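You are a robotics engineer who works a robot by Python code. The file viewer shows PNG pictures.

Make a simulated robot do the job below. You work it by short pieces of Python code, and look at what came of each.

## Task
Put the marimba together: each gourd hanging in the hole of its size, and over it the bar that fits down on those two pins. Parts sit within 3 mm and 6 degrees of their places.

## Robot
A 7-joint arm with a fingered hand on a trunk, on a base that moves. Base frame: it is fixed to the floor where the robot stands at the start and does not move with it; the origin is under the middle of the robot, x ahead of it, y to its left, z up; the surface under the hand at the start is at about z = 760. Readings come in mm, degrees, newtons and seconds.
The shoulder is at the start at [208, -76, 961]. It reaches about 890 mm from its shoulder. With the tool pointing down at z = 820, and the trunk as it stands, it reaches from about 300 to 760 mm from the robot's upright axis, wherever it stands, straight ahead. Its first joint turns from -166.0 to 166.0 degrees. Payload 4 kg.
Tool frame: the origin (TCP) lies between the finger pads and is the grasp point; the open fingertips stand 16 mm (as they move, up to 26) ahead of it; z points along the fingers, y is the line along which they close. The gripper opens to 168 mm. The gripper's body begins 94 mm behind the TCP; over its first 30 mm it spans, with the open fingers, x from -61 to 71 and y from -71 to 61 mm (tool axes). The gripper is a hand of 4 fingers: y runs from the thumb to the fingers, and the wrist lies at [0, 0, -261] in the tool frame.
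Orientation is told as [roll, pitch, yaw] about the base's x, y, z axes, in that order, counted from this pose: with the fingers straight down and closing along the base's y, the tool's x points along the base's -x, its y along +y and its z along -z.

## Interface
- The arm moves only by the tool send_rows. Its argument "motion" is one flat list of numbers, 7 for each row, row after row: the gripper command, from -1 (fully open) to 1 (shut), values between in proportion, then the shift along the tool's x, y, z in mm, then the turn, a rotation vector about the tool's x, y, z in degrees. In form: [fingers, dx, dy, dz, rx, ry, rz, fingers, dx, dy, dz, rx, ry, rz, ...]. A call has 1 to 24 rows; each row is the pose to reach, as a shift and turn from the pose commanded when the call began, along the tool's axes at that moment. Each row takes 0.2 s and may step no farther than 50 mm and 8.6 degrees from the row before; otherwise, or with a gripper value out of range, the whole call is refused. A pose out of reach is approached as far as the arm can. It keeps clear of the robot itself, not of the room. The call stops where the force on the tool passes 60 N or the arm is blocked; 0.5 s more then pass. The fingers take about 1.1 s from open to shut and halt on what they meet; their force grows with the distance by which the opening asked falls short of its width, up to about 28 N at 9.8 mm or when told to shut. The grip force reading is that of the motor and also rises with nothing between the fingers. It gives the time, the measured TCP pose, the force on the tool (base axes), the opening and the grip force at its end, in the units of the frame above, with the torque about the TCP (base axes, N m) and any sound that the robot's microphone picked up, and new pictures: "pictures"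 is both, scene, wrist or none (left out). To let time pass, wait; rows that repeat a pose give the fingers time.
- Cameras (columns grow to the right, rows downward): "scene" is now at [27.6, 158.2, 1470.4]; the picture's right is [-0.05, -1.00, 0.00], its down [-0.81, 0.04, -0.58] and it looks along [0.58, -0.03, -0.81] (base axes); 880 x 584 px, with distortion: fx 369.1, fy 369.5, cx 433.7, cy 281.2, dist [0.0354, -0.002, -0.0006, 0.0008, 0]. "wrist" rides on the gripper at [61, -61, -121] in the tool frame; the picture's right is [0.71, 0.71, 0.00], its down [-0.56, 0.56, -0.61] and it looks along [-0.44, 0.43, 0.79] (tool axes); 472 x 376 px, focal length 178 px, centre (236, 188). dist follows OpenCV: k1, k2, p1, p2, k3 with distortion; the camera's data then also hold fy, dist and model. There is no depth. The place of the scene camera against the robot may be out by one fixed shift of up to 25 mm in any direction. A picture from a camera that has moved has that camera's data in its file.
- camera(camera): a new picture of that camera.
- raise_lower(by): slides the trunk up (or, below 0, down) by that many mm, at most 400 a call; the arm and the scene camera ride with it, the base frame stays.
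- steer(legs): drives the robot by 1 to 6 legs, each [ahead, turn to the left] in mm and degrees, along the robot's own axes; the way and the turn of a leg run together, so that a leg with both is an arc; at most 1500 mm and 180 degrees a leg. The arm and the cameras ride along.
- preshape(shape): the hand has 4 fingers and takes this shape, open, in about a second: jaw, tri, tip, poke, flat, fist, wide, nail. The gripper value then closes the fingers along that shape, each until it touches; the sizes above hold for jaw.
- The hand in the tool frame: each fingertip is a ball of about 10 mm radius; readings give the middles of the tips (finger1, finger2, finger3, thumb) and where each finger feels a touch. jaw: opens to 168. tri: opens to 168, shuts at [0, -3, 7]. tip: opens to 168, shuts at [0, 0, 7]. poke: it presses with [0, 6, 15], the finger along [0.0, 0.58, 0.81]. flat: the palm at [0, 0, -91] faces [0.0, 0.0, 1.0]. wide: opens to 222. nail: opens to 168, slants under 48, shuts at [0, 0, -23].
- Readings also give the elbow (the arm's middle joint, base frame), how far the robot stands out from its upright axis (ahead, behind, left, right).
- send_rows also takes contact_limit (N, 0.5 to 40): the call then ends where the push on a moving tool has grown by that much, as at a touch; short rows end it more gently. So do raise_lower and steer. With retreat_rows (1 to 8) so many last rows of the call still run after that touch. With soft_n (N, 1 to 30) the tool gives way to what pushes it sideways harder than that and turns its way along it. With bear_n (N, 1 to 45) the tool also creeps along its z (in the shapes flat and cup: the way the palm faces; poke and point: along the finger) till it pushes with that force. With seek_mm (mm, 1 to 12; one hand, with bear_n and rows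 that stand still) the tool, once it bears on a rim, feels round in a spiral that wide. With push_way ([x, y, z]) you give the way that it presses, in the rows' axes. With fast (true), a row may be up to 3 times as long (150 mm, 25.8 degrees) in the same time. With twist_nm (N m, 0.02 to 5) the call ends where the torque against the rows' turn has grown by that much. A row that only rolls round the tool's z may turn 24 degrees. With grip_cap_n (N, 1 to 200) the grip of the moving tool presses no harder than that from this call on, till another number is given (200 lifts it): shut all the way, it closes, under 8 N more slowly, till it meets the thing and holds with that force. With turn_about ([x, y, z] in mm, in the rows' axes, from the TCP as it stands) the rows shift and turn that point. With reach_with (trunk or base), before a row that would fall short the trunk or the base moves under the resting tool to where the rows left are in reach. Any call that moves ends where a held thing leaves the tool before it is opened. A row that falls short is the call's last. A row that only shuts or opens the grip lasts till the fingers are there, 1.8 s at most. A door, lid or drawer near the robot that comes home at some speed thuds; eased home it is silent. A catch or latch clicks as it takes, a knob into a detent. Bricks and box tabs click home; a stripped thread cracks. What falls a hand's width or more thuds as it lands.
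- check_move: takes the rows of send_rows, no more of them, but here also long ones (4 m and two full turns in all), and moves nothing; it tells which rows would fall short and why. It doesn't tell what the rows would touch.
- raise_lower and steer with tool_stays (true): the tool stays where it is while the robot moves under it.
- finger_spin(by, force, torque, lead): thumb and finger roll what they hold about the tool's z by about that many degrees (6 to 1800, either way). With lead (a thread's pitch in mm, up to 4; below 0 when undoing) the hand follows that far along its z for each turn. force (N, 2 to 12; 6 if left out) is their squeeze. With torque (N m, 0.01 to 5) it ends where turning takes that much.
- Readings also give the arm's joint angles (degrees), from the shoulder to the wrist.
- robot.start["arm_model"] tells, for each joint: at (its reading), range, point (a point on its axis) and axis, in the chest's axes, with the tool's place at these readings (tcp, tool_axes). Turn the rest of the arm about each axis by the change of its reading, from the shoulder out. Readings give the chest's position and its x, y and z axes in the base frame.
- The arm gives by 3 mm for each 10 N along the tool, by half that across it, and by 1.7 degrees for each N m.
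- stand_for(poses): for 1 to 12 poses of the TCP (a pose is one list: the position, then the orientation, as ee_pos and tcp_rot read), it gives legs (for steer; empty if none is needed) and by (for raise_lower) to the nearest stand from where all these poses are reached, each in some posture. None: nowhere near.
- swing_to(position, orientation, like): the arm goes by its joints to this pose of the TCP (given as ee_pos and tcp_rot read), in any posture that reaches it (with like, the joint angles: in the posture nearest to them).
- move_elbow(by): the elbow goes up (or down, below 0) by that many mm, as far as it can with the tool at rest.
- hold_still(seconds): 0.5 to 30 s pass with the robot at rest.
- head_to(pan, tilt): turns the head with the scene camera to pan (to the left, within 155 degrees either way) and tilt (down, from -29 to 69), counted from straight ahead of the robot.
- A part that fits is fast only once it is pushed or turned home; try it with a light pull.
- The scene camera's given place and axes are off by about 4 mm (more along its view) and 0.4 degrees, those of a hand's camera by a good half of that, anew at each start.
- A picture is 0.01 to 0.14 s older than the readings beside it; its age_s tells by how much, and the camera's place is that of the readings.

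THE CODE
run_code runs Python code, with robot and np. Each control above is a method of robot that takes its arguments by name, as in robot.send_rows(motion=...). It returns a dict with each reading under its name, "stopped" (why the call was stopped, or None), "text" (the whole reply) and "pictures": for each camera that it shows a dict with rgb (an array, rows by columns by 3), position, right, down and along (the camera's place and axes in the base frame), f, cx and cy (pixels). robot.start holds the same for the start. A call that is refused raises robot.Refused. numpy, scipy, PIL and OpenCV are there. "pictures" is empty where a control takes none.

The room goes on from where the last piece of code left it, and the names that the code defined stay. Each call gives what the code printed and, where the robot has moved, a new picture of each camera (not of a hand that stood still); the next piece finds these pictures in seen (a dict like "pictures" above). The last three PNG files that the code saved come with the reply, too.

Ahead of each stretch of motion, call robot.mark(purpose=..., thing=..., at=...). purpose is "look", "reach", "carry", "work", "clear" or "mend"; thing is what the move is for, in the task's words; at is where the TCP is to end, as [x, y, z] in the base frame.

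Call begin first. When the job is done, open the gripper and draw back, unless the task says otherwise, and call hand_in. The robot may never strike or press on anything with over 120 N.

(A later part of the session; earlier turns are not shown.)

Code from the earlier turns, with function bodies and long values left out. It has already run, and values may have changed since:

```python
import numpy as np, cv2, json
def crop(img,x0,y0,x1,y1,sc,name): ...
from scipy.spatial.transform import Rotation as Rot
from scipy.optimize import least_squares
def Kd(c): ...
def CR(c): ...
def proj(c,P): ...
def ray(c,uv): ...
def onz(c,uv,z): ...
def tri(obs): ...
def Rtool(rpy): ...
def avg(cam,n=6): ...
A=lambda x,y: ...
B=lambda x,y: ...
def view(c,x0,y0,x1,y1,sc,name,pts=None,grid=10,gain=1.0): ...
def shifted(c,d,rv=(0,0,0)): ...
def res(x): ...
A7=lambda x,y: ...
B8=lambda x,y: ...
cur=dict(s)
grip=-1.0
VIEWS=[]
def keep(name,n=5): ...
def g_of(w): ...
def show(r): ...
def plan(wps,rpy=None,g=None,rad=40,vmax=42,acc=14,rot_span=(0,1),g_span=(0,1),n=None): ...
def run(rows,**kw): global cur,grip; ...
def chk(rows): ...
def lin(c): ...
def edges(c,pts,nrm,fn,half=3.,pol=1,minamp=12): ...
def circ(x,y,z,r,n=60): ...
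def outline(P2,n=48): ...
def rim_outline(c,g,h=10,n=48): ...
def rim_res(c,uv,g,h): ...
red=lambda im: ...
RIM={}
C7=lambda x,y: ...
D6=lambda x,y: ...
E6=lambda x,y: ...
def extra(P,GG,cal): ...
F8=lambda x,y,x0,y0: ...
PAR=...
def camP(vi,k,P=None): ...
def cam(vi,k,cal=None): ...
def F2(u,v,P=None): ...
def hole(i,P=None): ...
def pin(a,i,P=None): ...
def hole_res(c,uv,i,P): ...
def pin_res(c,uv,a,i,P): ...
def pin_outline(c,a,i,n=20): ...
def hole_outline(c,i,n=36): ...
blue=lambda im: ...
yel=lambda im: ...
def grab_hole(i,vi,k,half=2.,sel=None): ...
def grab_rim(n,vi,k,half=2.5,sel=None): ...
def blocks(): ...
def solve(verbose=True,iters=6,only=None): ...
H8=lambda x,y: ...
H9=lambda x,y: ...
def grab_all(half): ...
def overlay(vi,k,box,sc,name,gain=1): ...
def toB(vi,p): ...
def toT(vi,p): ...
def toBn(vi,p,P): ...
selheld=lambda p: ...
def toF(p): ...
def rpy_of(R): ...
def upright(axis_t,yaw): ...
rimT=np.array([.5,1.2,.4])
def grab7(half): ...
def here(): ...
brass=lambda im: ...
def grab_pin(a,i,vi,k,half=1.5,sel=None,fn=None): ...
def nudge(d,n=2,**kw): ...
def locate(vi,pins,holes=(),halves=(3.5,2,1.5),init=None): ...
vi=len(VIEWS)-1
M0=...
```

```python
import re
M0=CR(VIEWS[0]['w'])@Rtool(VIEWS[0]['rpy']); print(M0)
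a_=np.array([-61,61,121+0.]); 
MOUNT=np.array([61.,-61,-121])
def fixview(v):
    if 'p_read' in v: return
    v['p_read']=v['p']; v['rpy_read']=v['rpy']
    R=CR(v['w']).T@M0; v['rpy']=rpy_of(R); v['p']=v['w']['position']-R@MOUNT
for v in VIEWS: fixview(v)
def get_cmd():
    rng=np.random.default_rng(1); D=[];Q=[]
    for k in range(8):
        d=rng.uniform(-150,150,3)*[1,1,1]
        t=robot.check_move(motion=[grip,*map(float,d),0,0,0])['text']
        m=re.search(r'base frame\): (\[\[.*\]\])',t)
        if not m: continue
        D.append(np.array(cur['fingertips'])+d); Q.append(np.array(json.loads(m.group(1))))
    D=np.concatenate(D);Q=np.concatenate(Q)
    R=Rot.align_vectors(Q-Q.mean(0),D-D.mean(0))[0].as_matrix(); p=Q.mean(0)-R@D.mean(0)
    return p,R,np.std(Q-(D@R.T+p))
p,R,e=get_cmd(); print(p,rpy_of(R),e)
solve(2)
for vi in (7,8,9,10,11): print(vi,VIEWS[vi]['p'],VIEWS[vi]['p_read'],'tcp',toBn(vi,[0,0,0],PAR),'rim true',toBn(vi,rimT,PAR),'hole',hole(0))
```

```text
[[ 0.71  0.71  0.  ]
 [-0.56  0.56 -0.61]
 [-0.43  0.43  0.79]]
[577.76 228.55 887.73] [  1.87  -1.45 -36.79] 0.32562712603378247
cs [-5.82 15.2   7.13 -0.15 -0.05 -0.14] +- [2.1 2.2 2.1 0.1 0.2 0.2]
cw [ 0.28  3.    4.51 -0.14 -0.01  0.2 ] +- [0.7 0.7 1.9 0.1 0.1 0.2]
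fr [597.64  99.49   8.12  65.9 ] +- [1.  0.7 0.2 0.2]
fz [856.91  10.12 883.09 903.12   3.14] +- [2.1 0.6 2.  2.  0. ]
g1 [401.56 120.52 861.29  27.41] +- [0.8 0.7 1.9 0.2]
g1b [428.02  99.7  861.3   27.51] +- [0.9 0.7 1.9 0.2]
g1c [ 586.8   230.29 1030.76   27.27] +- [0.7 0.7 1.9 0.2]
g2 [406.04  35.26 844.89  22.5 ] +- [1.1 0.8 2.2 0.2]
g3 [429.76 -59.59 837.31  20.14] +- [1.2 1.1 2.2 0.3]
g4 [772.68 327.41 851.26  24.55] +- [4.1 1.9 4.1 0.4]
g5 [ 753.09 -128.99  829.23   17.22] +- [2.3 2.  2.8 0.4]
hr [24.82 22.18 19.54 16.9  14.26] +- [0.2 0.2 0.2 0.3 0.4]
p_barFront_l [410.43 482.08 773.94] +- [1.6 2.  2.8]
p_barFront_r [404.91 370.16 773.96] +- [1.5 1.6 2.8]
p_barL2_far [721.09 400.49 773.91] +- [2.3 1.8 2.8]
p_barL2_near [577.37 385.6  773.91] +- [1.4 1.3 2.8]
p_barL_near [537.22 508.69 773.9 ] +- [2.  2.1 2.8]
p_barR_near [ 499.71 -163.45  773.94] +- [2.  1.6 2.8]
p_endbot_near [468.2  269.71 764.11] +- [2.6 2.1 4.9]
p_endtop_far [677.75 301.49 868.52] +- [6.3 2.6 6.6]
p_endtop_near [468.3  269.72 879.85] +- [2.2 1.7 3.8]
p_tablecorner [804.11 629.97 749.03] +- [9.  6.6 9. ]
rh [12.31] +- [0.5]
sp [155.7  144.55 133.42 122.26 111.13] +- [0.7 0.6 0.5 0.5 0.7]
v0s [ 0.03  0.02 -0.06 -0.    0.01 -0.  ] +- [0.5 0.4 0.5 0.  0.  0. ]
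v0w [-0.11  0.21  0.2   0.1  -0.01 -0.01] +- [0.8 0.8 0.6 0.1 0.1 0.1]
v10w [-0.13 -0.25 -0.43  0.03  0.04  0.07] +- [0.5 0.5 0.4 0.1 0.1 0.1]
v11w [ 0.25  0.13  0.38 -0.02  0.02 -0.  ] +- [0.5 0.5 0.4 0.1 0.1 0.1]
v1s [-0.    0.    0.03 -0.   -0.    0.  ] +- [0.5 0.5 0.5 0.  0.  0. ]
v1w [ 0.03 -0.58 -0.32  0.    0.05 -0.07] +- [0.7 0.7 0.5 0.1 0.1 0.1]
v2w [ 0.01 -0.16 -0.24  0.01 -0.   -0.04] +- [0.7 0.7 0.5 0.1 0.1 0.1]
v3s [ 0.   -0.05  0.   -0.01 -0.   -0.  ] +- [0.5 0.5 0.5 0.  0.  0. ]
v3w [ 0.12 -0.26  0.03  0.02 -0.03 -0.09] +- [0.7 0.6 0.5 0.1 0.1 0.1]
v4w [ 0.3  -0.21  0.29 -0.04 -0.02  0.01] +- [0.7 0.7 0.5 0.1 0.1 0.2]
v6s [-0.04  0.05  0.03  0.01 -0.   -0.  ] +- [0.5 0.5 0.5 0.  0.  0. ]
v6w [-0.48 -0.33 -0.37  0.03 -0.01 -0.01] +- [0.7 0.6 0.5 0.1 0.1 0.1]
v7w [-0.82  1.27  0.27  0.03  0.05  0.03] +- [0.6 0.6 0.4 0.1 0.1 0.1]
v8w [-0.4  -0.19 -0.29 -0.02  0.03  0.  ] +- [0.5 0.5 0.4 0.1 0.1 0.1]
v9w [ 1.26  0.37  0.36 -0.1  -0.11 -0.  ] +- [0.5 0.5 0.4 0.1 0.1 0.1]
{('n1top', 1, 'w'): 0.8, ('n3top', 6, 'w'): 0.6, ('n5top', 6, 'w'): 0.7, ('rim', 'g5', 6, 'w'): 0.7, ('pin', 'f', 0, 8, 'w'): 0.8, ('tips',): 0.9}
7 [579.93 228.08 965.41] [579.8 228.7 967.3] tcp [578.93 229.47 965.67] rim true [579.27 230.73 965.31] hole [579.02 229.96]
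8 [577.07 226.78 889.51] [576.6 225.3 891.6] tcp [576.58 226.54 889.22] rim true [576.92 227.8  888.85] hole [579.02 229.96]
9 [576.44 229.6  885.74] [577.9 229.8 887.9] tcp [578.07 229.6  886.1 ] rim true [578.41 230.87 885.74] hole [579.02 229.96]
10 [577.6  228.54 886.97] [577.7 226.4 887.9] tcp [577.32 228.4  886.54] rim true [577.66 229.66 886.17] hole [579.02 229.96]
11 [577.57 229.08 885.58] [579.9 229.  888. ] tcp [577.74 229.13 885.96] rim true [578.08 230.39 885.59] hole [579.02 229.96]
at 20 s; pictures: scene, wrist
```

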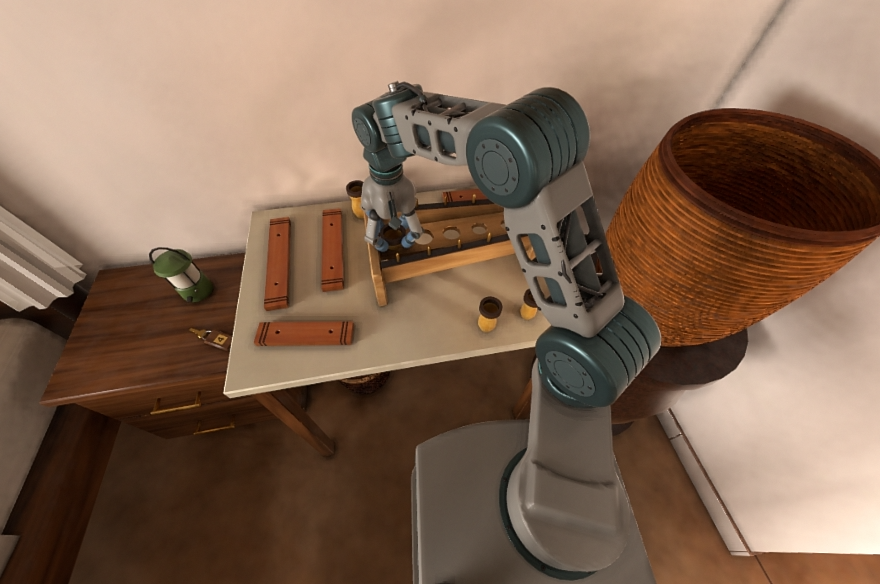

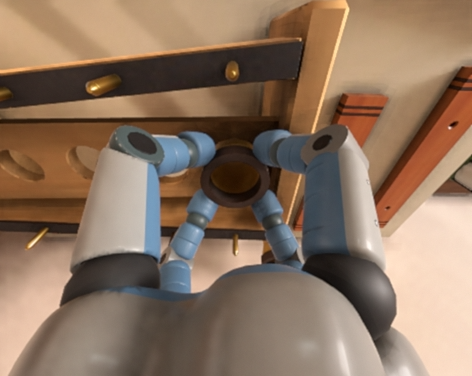

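```python
CMD=list(get_cmd()[:2])
def keep(name,n=5):
    w=avg('wrist',n); sc=avg('scene',n)
    v=dict(name=name,w=w,s=sc,p=np.array(cur['ee_pos'],float),rpy=np.array(cur['tcp_rot'],float),tips=np.array(cur['fingertips']),cmd=(CMD[0].copy(),CMD[1].copy()),text=cur['text'])
    fixview(v); VIEWS.append(v); print('view',len(VIEWS)-1,name,'cmd',CMD[0],'cam-based',v['p']); return len(VIEWS)-1
def here(): return CMD[0].copy()
def plan(wps,rpy=None,g=None,rad=40,vmax=42,acc=14,rot_span=(0,1),g_at=0.,n=None):
    p0,Ra=CMD
    P=[p0]+[np.array(w,float) for w in wps]
    pts=[P[0]]
    for i in range(1,len(P)-1):
        a,b,c=P[i-1],P[i],P[i+1]; ri=rad[i-1] if np.ndim(rad) else rad
        la,lc=np.linalg.norm(a-b),np.linalg.norm(c-b)
        s0=b+(a-b)/la*min(ri,la*(1 if i==1 else .5)); s1=b+(c-b)/lc*min(ri,lc*(1 if i==len(P)-2 else .5))
        for t in np.linspace(0,1,15): pts.append((1-t)**2*s0+2*t*(1-t)*b+t*t*s1)
    pts.append(P[-1]); pts=np.array(pts)
    L=np.r_[0,np.cumsum(np.linalg.norm(np.diff(pts,axis=0),axis=1)+1e-9)]
    Rb=Ra if rpy is None else Rtool(rpy)
    rv=Rot.from_matrix(Ra.T@Rb).as_rotvec(degrees=True)
    g1=grip if g is None else g
    for N in ([n] if n else range(1,25)):
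        w=np.array([min(vmax,acc*(i+1),acc*(N-i)) for i in range(N)],float)
        if not n and w.sum()<L[-1] and N<24: continue
        u=np.cumsum(w)/w.sum()
        ur=np.clip((u-rot_span[0])/(rot_span[1]-rot_span[0]),0,1)
        if n or np.max(np.diff(np.r_[0,ur]))*np.linalg.norm(rv)<8.4: break
    rows=[]
    for a,b in zip(u,ur):
        p=np.array([np.interp(a*L[-1],L,pts[:,k]) for k in range(3)])
        rows.append([g1 if a>=g_at else grip,*(Ra.T@(p-p0)),*(rv*b)])
    return np.array(rows)
def run(rows,**kw):
    global cur,grip
    rows=np.array(rows,float)
    r=robot.send_rows(motion=[float(x) for x in rows.ravel()],**kw); cur=r; grip=float(rows[-1][0]); show(r)
    if r['stopped'] or any(k in kw for k in('bear_n','soft_n','turn_about')) or 'short' in r['text']:
        CMD[:]=get_cmd()[:2]
    else:
        CMD[0]=CMD[0]+CMD[1]@rows[-1,1:4]; CMD[1]=CMD[1]@Rot.from_rotvec(rows[-1,4:],degrees=True).as_matrix()
    return r
def nudge(d,n=2,**kw):
    R=CMD[1]; return run(np.array([[grip,*(R.T@np.array(d,float)*(k+1)/n),0,0,0] for k in range(n)]),**kw)
def release(w,up=(4,12,24,36,44)):
    g=g_of(w); R=CMD[1]
    return run([[g,0,0,0,0,0,0]]+[[g,*(R.T@[0,0,d]),0,0,0] for d in up])
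robot.mark(purpose='clear',thing='biggest gourd',at=[578,229,932])
release(59); vi=keep('g1_done')
overlay(vi,'w',(60,20,340,250),5,'a.png'); overlay(vi,'s',(350,185,460,285),10,'b.png')
```

```text
{'stopped': None, 'time_s': 22.8, 'ee_pos': [578.7, 227.7, 931.3], 'tcp_rot': [2.1, -1.5, -37.1], 'wrist_force': [-0.9, 0.0, -0.8], 'ft_torque': [0.02, 0.03, -0.01], 'width': 59.8, 'gripper_force': 0.0}
   fingertips: [[39.1, 0.2, 5.9], [-1.0, 39.1, 6.8], [-39.3, -0.3, 6.4], [0.1, -39.1, 5.7]]
   joint angles: [15.1, -53.0, 28.6, 81.1, 2.1, 67.8, -17.0]
   elbow: [345.1, 54.0, 1253.5]
   joints allow a turn about the tool's z of: [190.0, -150.0]
   trunk travel left (down, up): [-525.0, 65.0]
   robot x, y, heading: [0.9, 0.1, 0.3]
view 12 g1_done cmd [577.76 228.55 931.73] cam-based [580.44 229.08 929.95]
at 23 s; pictures: scene, wrist, a.png, b.png
```

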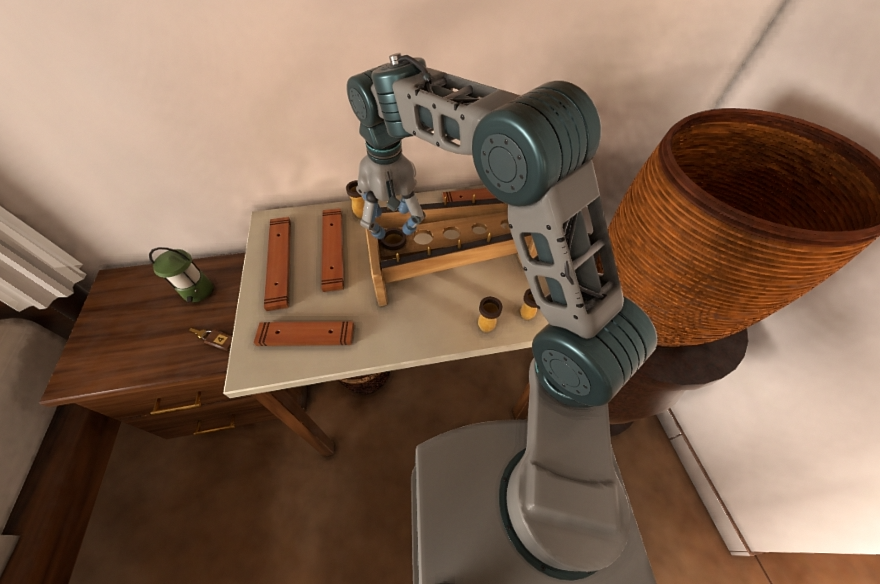

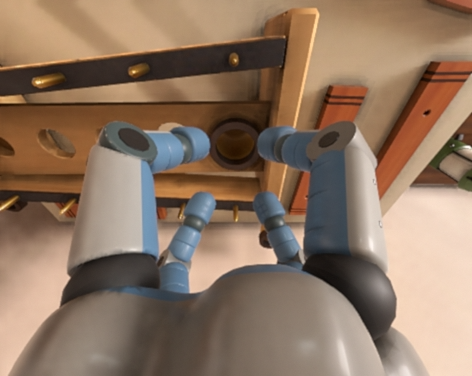

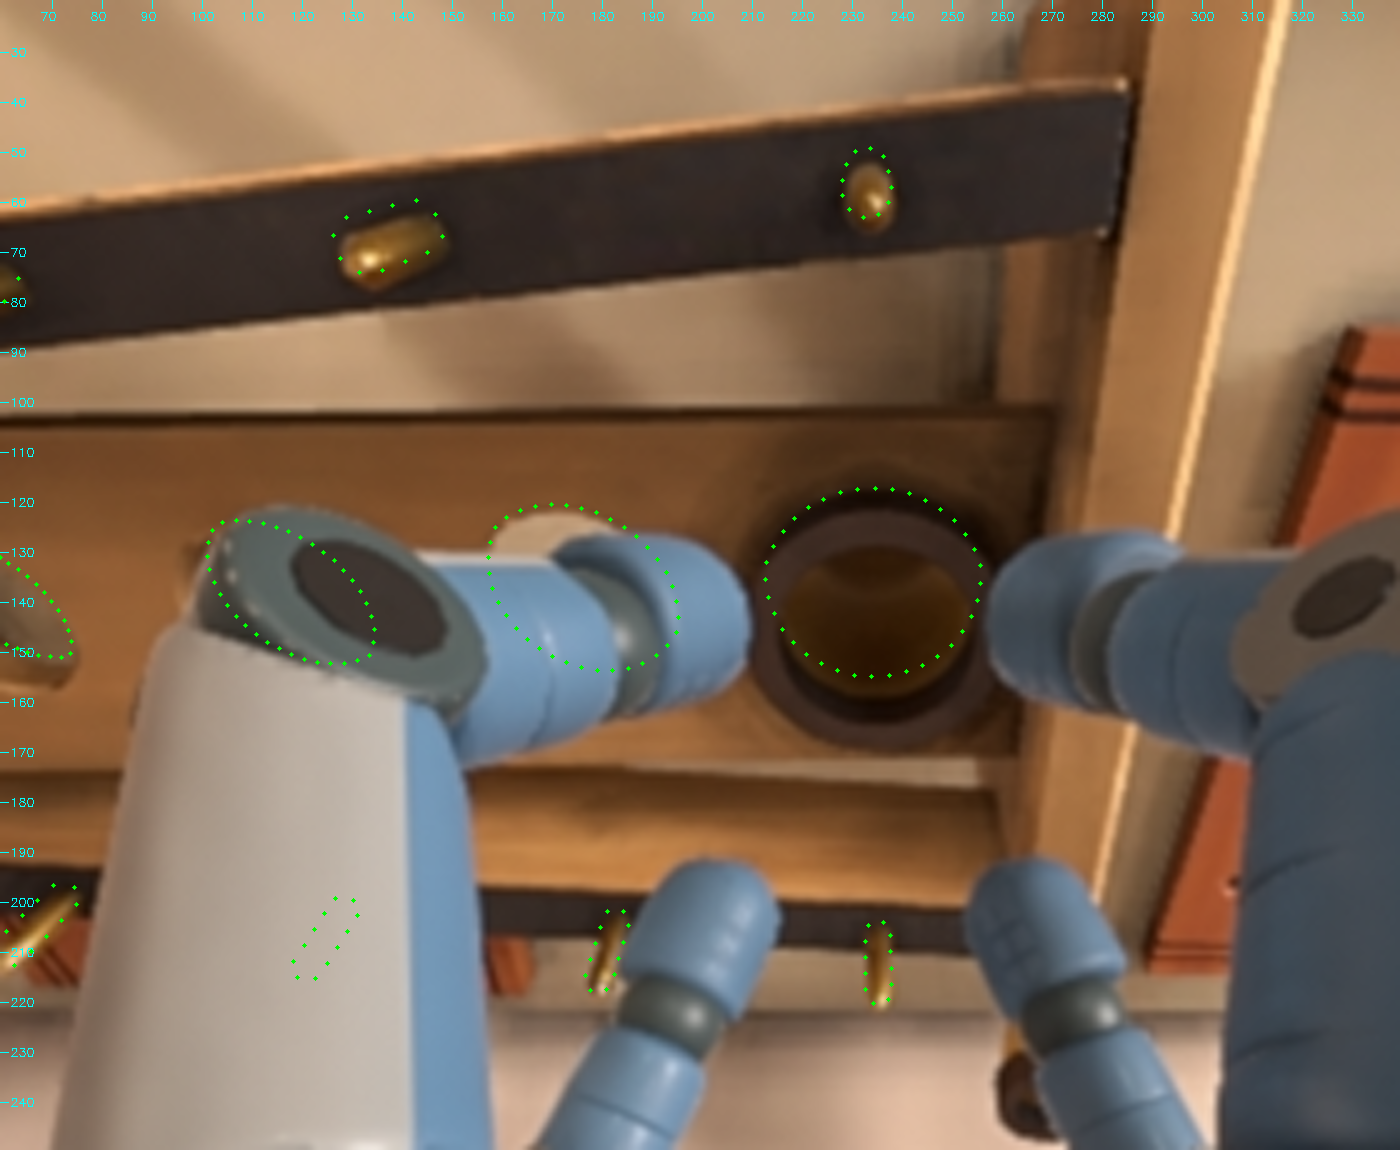

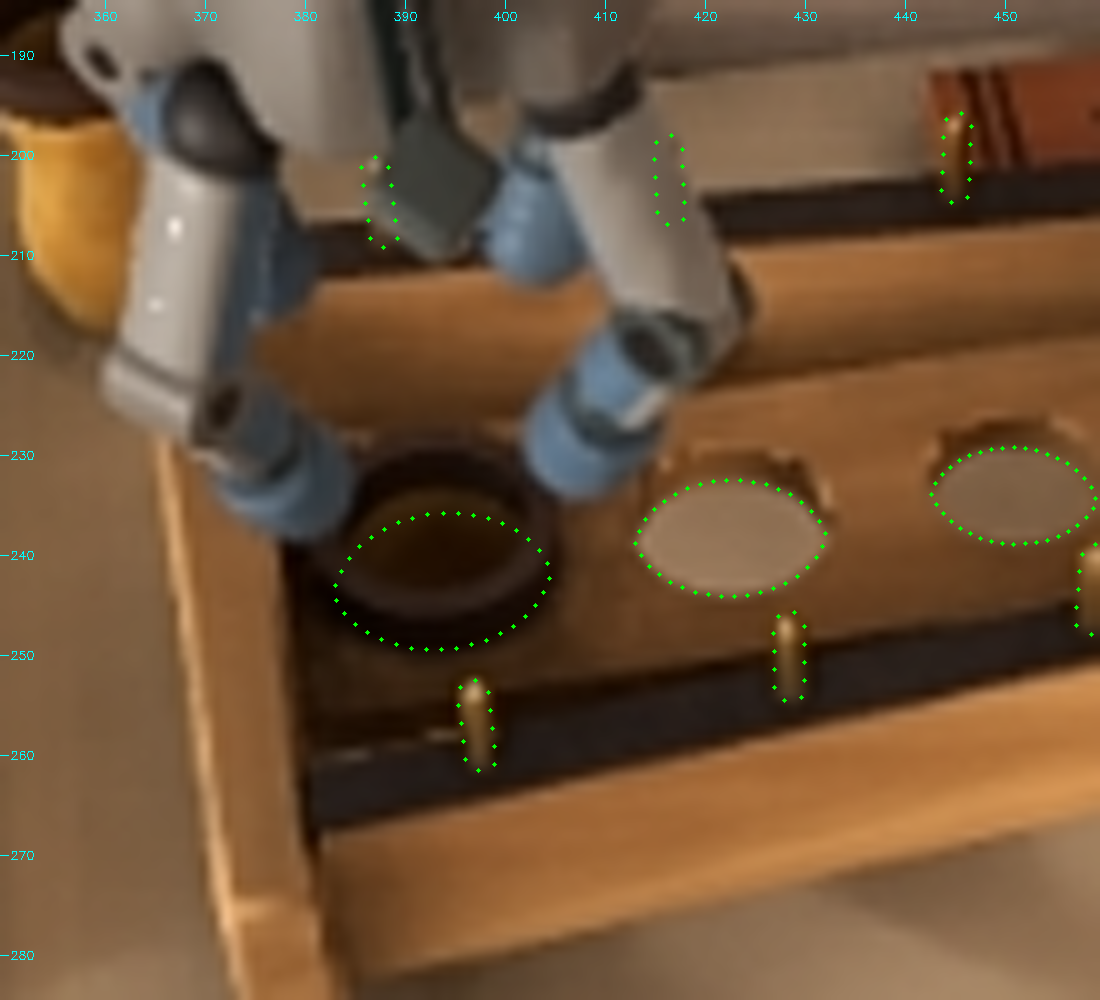

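```python
SW=np.array([1.,1.,.7,.1,.1,.12])
locate(12,[('n',0,None),('n',1,None),('n',2,None)],[(3,lambda p:p[:,0]<72)])
def seat(i,vi,R,sel=None,gain=1.6):
    n=f's{i}'; PAR[n]=np.r_[hole(i),PAR['fz'][0]+PAR['rh'][0],R]
    c=cam(vi,'w')
    for h in (3,1.5):
        p,nr=rim_outline(c,PAR[n],PAR['rh'][0])
        if sel is not None: m=sel(p); p,nr=p[m],nr[m]
        e=edges(c,p,nr,lambda im:np.log(im[...,0]+10)*100,h,minamp=5)
        F=least_squares(lambda x:rim_res(c,e,np.r_[x,PAR[n][2:]],PAR['rh'][0]),PAR[n][:2],loss='soft_l1',f_scale=.4); PAR[n][:2]=F.x
    print('seat',i,'offset',PAR[n][:2]-hole(i),'rms',np.std(F.fun),'mean',np.mean(F.fun),len(e))
    p,_=rim_outline(c,PAR[n],PAR['rh'][0]); m=p.mean(0).astype(int)
    view(c,max(m[0]-45,0),m[1]-45,m[0]+45,m[1]+45,8,'a.png',pts=p,gain=gain)
seat(0,12,27.4,sel=lambda p:(np.abs(p[:,0]-234)<20))
g=PAR['g2']
robot.mark(purpose='reach',thing='middle gourd',at=[float(g[0]),float(g[1]),float(g[2]+2)])
rows=plan([[570,222,965],[g[0]+10,g[1]+10,960],[g[0],g[1],g[2]+40]],rpy=[0,0,-37],g=g_of(84),rad=45,acc=11,vmax=40); print(len(rows)); chk(rows)
run(rows); vi=keep('g2_hi')
view(cam(vi,'w'),130,80,340,290,5,'b.png',pts=rim_outline(cam(vi,'w'),PAR['g2'],PAR['rh'][0])[0])
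```

```text
pose error [-1.32 -0.67 -0.81 -0.    0.03 -0.02]
seat 0 offset [ 1.36 -0.54] rms 0.39472753149495654 mean 0.3789030067214998 18
11
every row is in reach
fingertips at the last pose, as now bent (base frame): [[375.0, 59.0, 879.0], [429.0, 67.0, 878.0], [437.0, 12.0, 878.0], [382.0, 5.0, 879.0]]
{'stopped': None, 'time_s': 25.3, 'ee_pos': [405.0, 35.4, 884.3], 'tcp_rot': [0.2, -0.1, -37.0], 'wrist_force': [-0.6, 0.4, 0.7], 'ft_torque': [-0.01, 0.0, 0.02], 'width': 83.7, 'gripper_force': 0.1}
   fingertips: [[51.3, -0.2, 5.8], [0.7, 51.1, 6.6], [-51.0, 0.0, 7.8], [-0.2, -50.6, 6.6]]
   joint angles: [39.9, -73.1, -3.8, 134.7, 0.2, 48.9, -20.0]
   elbow: [204.1, -96.8, 1304.2]
   joints allow a turn about the tool's z of: [200.0, -150.0]
   trunk travel left (down, up): [-525.0, 65.0]
   robot x, y, heading: [0.9, 0.1, 0.3]
view 13 g2_hi cmd [406.04  35.26 884.89] cam-based [404.33  35.14 883.71]
at 25 s; pictures: scene, wrist, a.png, b.png
```

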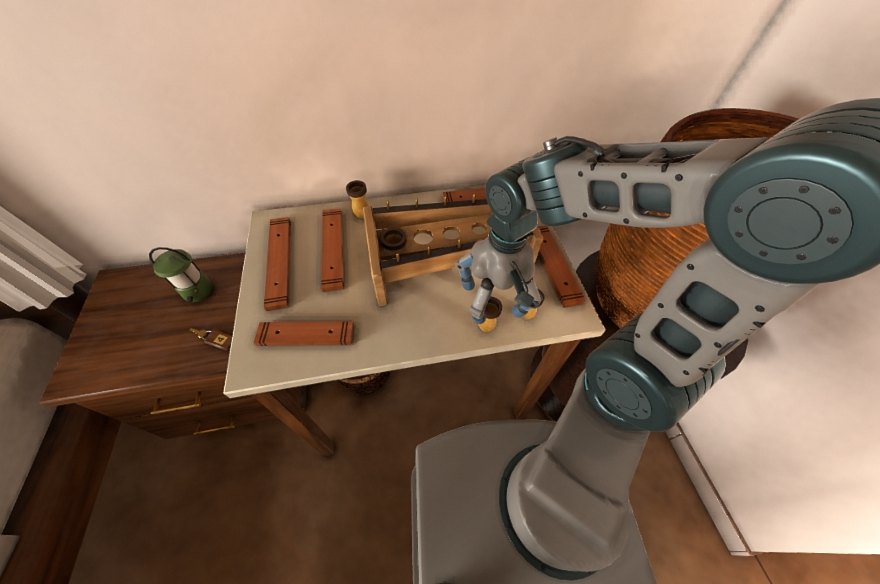

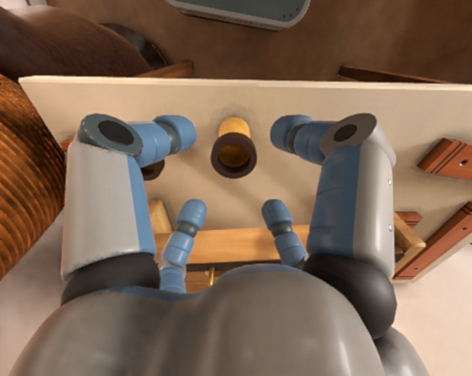

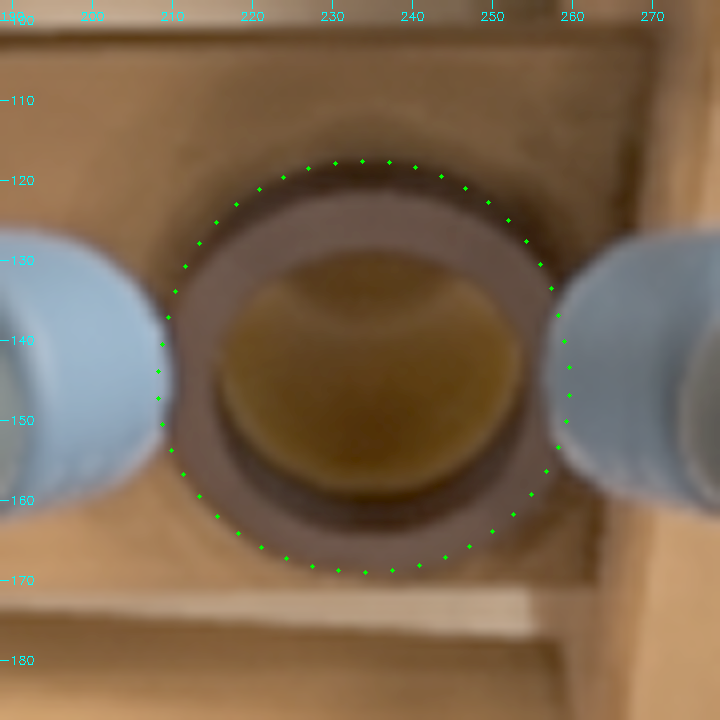

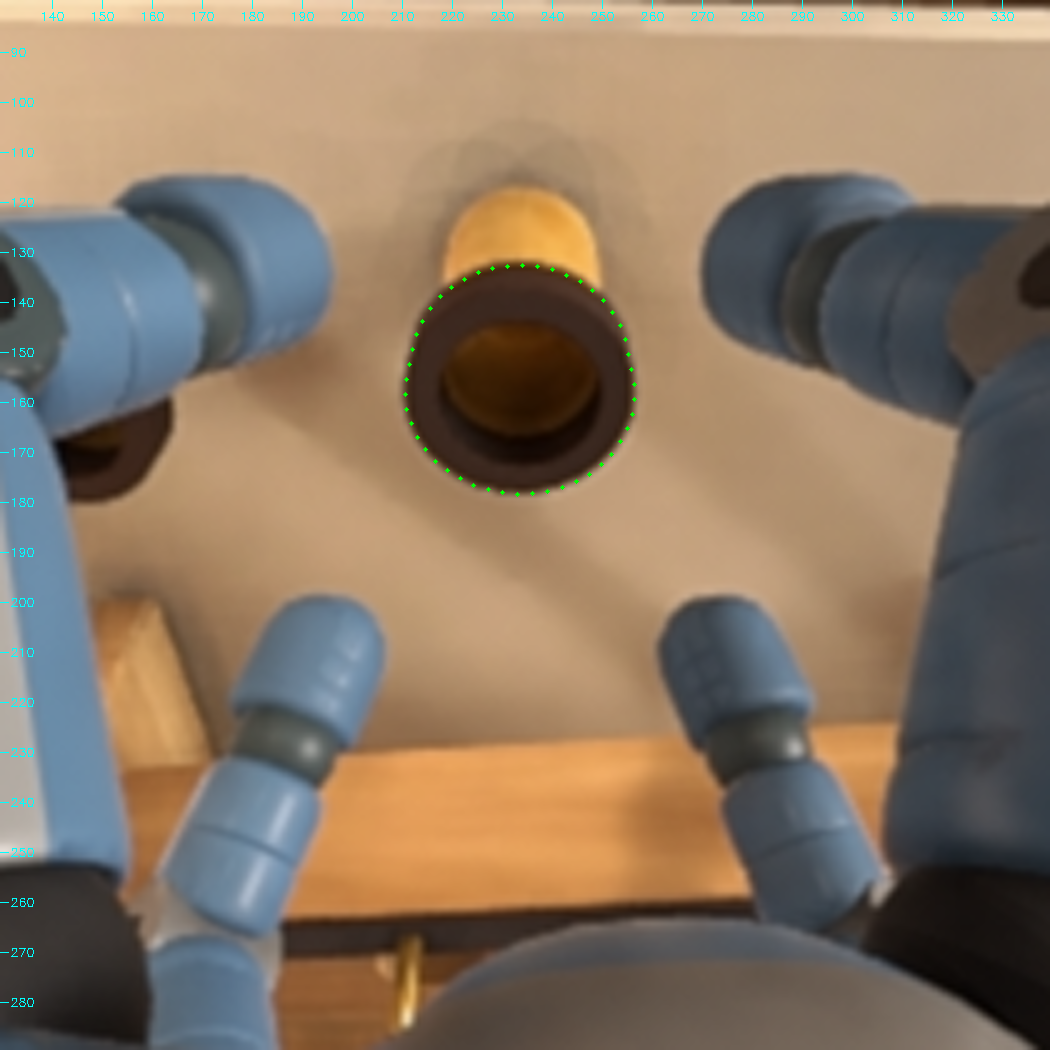

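```python
def rim_rel(n,vi,sel=None):
    c=cam(vi,'w'); g=PAR[n].copy()
    for h in (3.5,1.5):
        p,nr=rim_outline(c,g,PAR['rh'][0])
        if sel is not None: m=sel(p); p,nr=p[m],nr[m]
        e=edges(c,p,nr,red,h)
        F=least_squares(lambda x:rim_res(c,e,np.r_[x[:2],g[2],x[2]],PAR['rh'][0]),g[[0,1,3]],loss='soft_l1',f_scale=.4); g[[0,1,3]]=F.x
    print(n,'fit',g,'rms',np.std(F.fun),len(e),'model',PAR[n]); RIM[(n,vi,'w')]=e
    return g[:3]-toBn(vi,[0,0,0],PAR)
d=rim_rel('g2',13); print(d)
p=here()+d+[0,0,1.5]
rows=plan([[p[0],p[1],p[2]+20],p],rad=10,acc=5,vmax=9); run(rows,contact_limit=2.5)
if not cur['stopped']:
    vi=keep('g2_at'); d=rim_rel('g2',vi); print(d)
    if np.linalg.norm(d[:2])<2:
        run([[1,0,0,0,0,0,0]],grip_cap_n=7); vi=keep('g2_grip')
view(cam(vi,'w'),170,100,300,230,8,'a.png',pts=rim_outline(cam(vi,'w'),PAR['g2'],PAR['rh'][0])[0])
```

```text
g2 fit [405.5   35.04 844.89  22.64] rms 0.11643557501651641 48 model [406.04  35.26 844.89  22.5 ]
[  1.18  -0.1  -38.82]
{'stopped': None, 'time_s': 27.3, 'ee_pos': [406.9, 36.2, 848.2], 'tcp_rot': [0.0, 0.2, -36.9], 'wrist_force': [-0.7, 0.2, -0.8], 'ft_torque': [-0.02, -0.01, 0.01], 'width': 83.7, 'gripper_force': 0.0}
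   fingertips: [[51.3, -0.2, 5.8], [0.7, 51.1, 6.6], [-51.0, 0.0, 7.8], [-0.2, -50.6, 6.6]]
   joint angles: [39.3, -71.9, 2.2, 137.1, -0.2, 40.8, -20.3]
   elbow: [225.5, -76.5, 1301.5]
   joints allow a turn about the tool's z of: [190.0, -150.0]
   trunk travel left (down, up): [-525.0, 65.0]
   robot x, y, heading: [0.9, 0.1, 0.3]
view 14 g2_at cmd [407.22  35.16 847.57] cam-based [407.05  35.15 847.29]
g2 fit [406.98  34.15 844.89  22.82] rms 0.11768521638198262 48 model [406.04  35.26 844.89  22.5 ]
[-0.07 -1.01 -2.4 ]
{'stopped': None, 'time_s': 29.4, 'ee_pos': [406.8, 36.0, 848.3], 'tcp_rot': [0.0, 0.2, -36.9], 'wrist_force': [0.1, -0.6, -0.5], 'ft_torque': [-0.02, 0.0, 0.01], 'width': 43.7, 'gripper_force': 7.1}
   mean force: [-0.01, 0.04, -0.04]
   fingertips: [[30.0, -0.1, 5.6], [0.1, 28.7, 5.6], [-29.3, 0.6, 6.2], [0.3, -31.1, 6.0]]
   touch: [[22.9, 0.7, 6.3], [-0.2, 20.7, 5.7], [-22.7, 0.1, 5.5], [0.1, -23.0, 6.1]]
   joint angles: [39.3, -71.9, 2.2, 137.1, -0.2, 40.8, -20.3]
   elbow: [227.4, -82.0, 1302.5]
   joints allow a turn about the tool's z of: [190.0, -150.0]
   trunk travel left (down, up): [-525.0, 65.0]
   robot x, y, heading: [0.9, 0.1, 0.3]
view 15 g2_grip cmd [407.22  35.16 847.57] cam-based [406.97  35.05 847.3 ]
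at 29 s; pictures: scene, wrist, a.png
```

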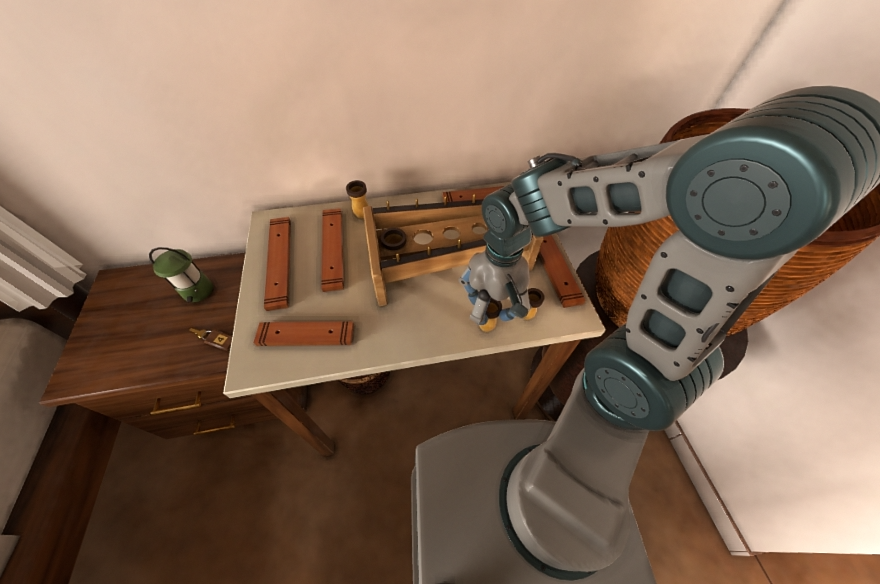

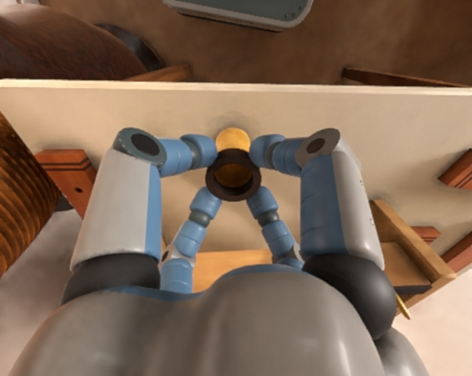

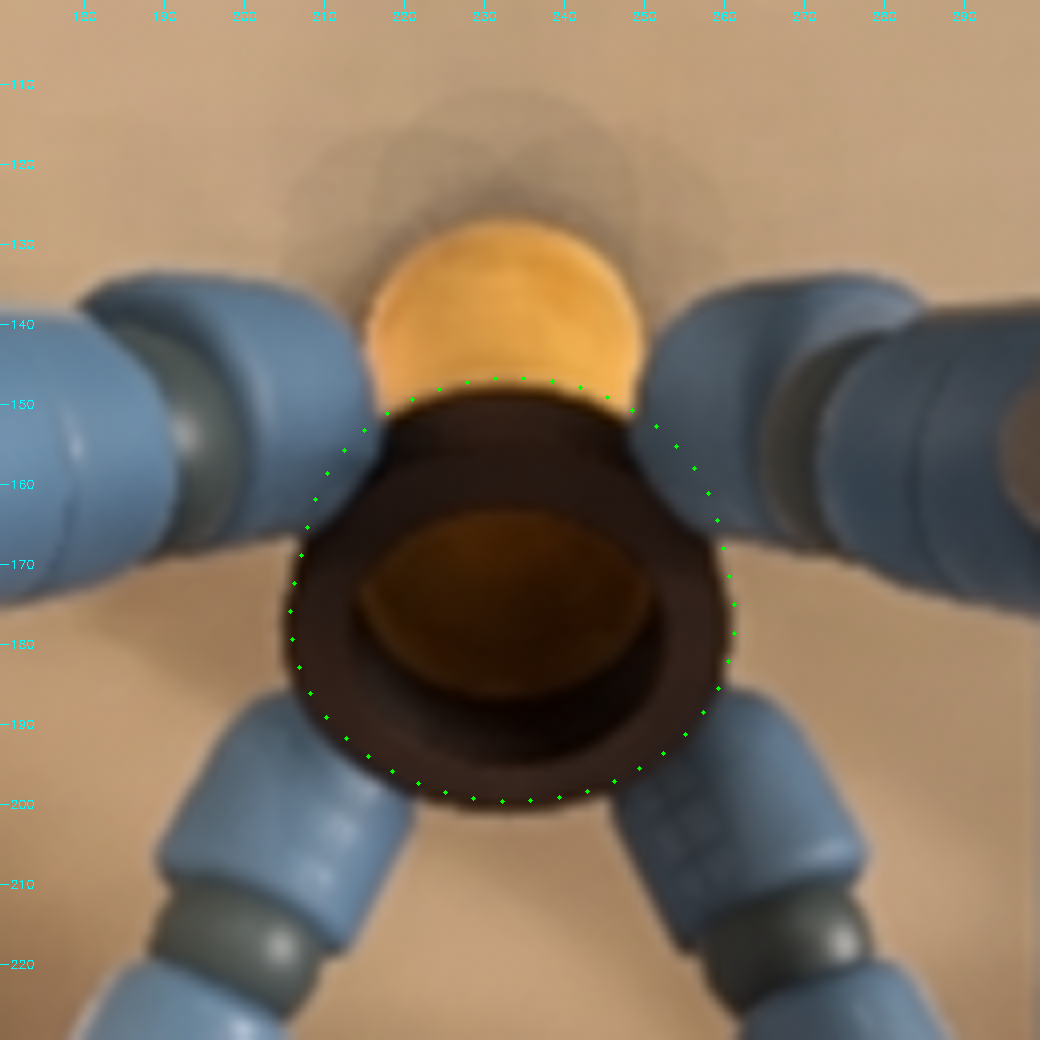

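```python
selh=lambda p:((p[:,1]<154)&(np.abs(p[:,0]-233)<11))|((p[:,1]>169)&(p[:,1]<183))|((p[:,1]>192)&(np.abs(p[:,0]-233)<10))
def held(n,va,vg):
    d0=rim_rel(n,va); PAR['tmp']=PAR[n].copy(); d1=rim_rel('tmp',vg,selh); del RIM[('tmp',vg,'w')]; del PAR['tmp']
    R=Rtool(VIEWS[vg]['rpy']); rimT=R.T@d1; botT=R.T@np.r_[d0[:2],d0[2]-(PAR[n][2]-758.5)]
    print('rimT',rimT,'botT',botT); return rimT,botT
rimT,botT=held('g2',14,15)
def carry_g(i,zc,extra=(),yaw=-36.9):
    Rg=upright(botT-rimT,yaw); tgt=np.r_[hole(i),0]-Rg@rimT; p=here(); zlow=PAR['fz'][0]+botT[2]+9
    robot.mark(purpose='carry',thing=NAME,at=[float(tgt[0]),float(tgt[1]),880.])
    rows=plan([[p[0],p[1],zc],*extra,[tgt[0],tgt[1],zc],[tgt[0],tgt[1],zlow]],rpy=rpy_of(Rg),rad=40,rot_span=(.15,.8),acc=9,vmax=36); print(len(rows)); chk(rows)
    return rows
NAME='middle gourd'
run(carry_g(2,1020)); vi=keep('g2_near')
locate(vi,[('n',i,None) for i in range(5)],[(2,lambda p:p[:,1]<126),(3,lambda p:p[:,1]<130)])
print('rim',toBn(vi,rimT,PAR),'bot',toBn(vi,botT,PAR),'hole',hole(2))
overlay(vi,'w',(60,20,410,230),4,'a.png')
```

```text
g2 fit [406.98  34.15 844.89  22.82] rms 0.11768521638198262 48 model [406.04  35.26 844.89  22.5 ]
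tmp fit [407.49  34.83 844.89  22.97] rms 0.14102590710713342 20 model [406.04  35.26 844.89  22.5 ]
rimT [-0.56  0.14  2.41] botT [-0.75 -0.9  88.79]
15
every row is in reach
fingertips at the last pose, as now bent (base frame): [[573.0, 118.0, 949.0], [614.0, 123.0, 949.0], [620.0, 82.0, 949.0], [578.0, 75.0, 948.0]]
{'stopped': None, 'time_s': 32.9, 'ee_pos': [597.2, 101.9, 955.6], 'tcp_rot': [0.8, 0.3, -37.1], 'wrist_force': [-0.1, 0.5, 0.2], 'ft_torque': [0.0, -0.04, -0.03], 'width': 42.6, 'gripper_force': 7.2}
   fingertips: [[30.2, -0.4, 7.1], [0.1, 28.1, 5.8], [-28.5, 0.1, 7.0], [1.0, -29.6, 6.3]]
   touch: [[23.4, 0.2, 6.7], [0.1, 20.6, 5.9], [-21.5, -0.2, 6.6], [0.4, -23.5, 5.8]]
   joint angles: [26.7, -50.2, 24.2, 82.9, -2.1, 72.3, -27.5]
   elbow: [336.3, -17.4, 1266.6]
   joints allow a turn about the tool's z of: [210.0, -220.0]
   trunk travel left (down, up): [-525.0, 65.0]
   robot x, y, heading: [0.9, 0.1, 0.3]
view 16 g2_near cmd [597.1   99.69 954.7 ] cam-based [596.9  101.69 954.44]
pose error [-0.03 -0.05 -1.26  0.01 -0.08  0.02]
rim [597.7  101.47 950.77] bot [597.61 101.73 864.39] hole [597.64  99.49]
at 33 s; pictures: scene, wrist, a.png
```

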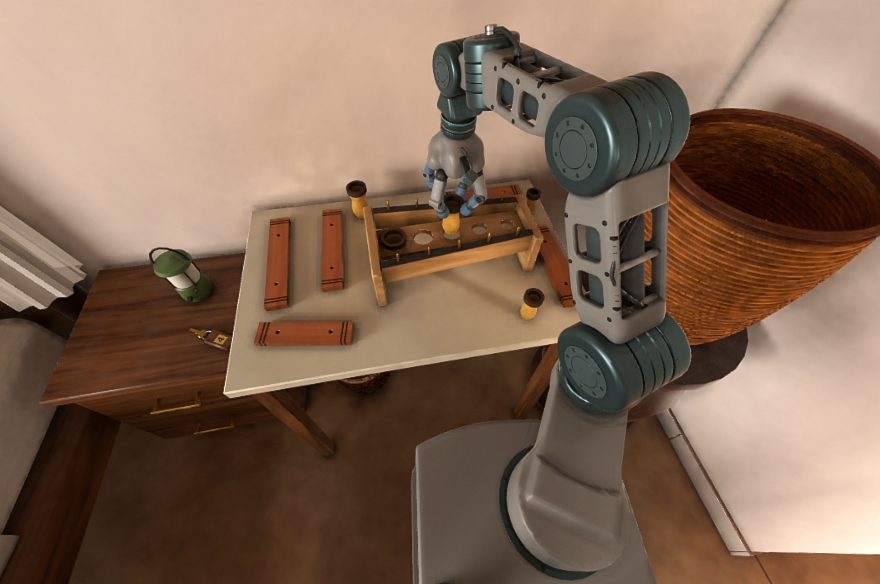

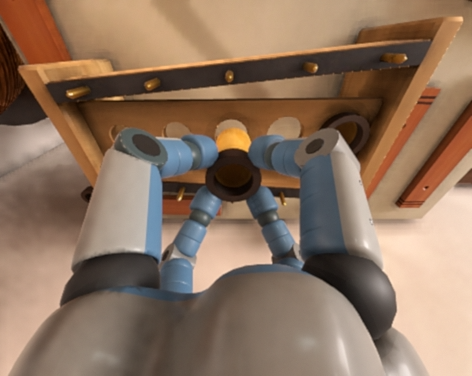

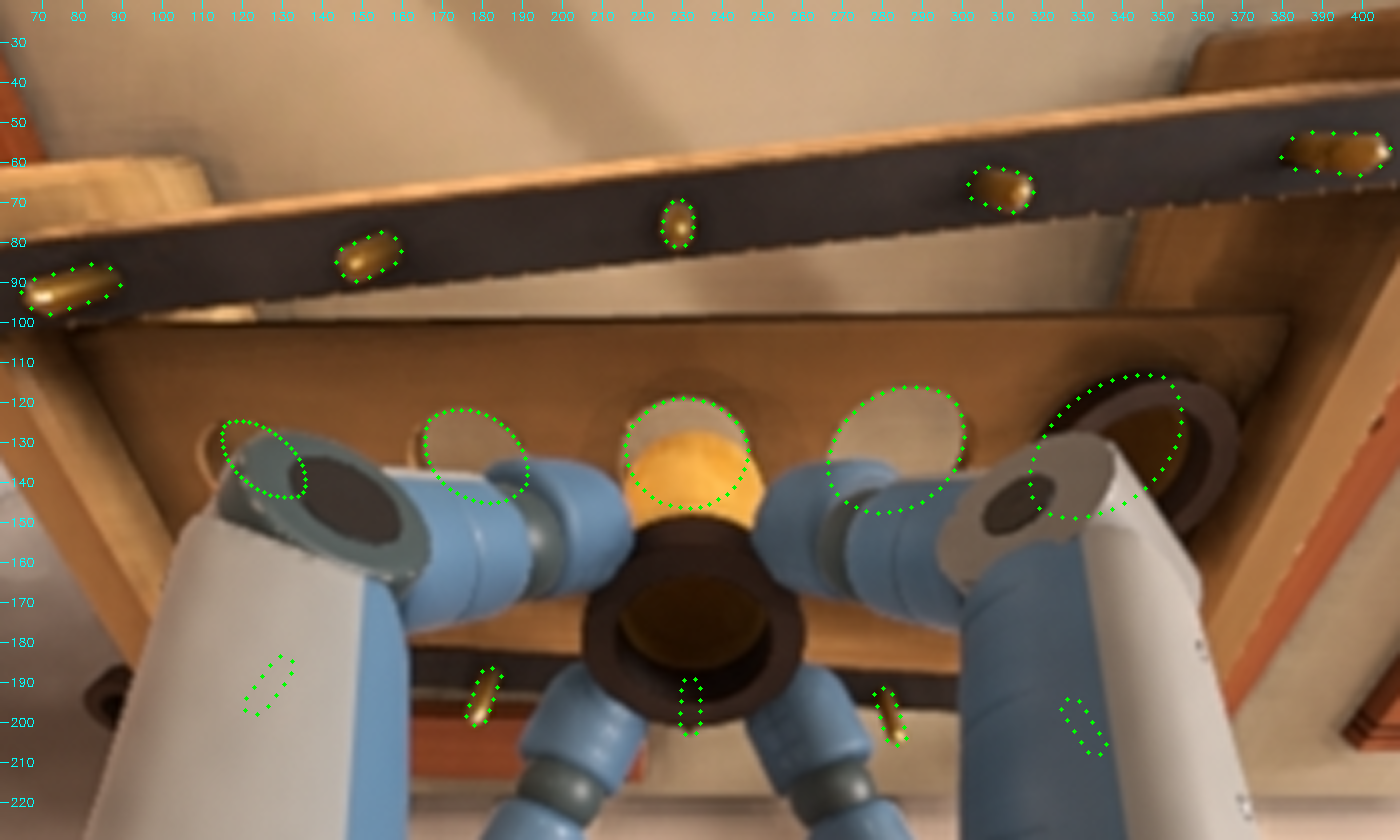

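```python
def lower_g(i,vi,ztip,k=.45):
    d=(hole(i)-toBn(vi,rimT,PAR)[:2]); p=here(); dc=hole(i)-(p+CMD[1]@rimT)[:2]; d=k*d+(1-k)*dc
    z=ztip+6.5+1.2
    rows=plan([[p[0]+d[0],p[1]+d[1],p[2]-12],[p[0]+d[0],p[1]+d[1],z]],rad=10,acc=5,vmax=10)
    run(rows,contact_limit=3)
lower_g(2,16,869); vi=keep('g2_in')
locate(vi,[('n',i,None) for i in (1,2,3)])
print('rim',toBn(vi,rimT,PAR),'hole',hole(2))
overlay(vi,'w',(60,40,410,290),4,'a.png')
```

```text
{'stopped': "stopped in row 9: the force on the tool changed by as much as was asked; the commanded pose now lies on the row's line, as far along as the tool got", 'time_s': 36.9, 'ee_pos': [599.0, 98.3, 879.0], 'tcp_rot': [0.6, 0.1, -36.9], 'wrist_force': [0.4, 0.0, 0.5], 'ft_torque': [-0.04, -0.01, 0.01], 'width': 42.4, 'gripper_force': 6.7}
   fingertips: [[29.9, 1.0, 5.5], [-0.4, 28.9, 5.6], [-28.5, 0.1, 7.0], [1.0, -29.6, 6.3]]
   touch: [[23.4, -0.3, 6.0], [-0.3, 20.7, 5.7], [-23.2, -0.4, 8.7], [0.1, -22.9, 5.6]]
   joint angles: [30.4, -54.8, 30.7, 88.6, -1.1, 60.2, -27.7]
   elbow: [353.4, -18.7, 1248.9]
   joints allow a turn about the tool's z of: [210.0, -140.0]
   trunk travel left (down, up): [-524.0, 66.0]
   robot x, y, heading: [0.9, 0.1, 0.3]
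   stopped in row 9: the force on the tool changed by as much as was asked; the commanded pose now lies on the row's line, as far along as the tool got
view 17 g2_in cmd [596.98  98.65 877.91] cam-based [597.06  98.81 877.3 ]
pose error [-0.35  0.39 -0.77 -0.    0.    0.03]
rim [597.26  99.   874.12] hole [597.64  99.49]
at 37 s; pictures: scene, wrist, a.png
```

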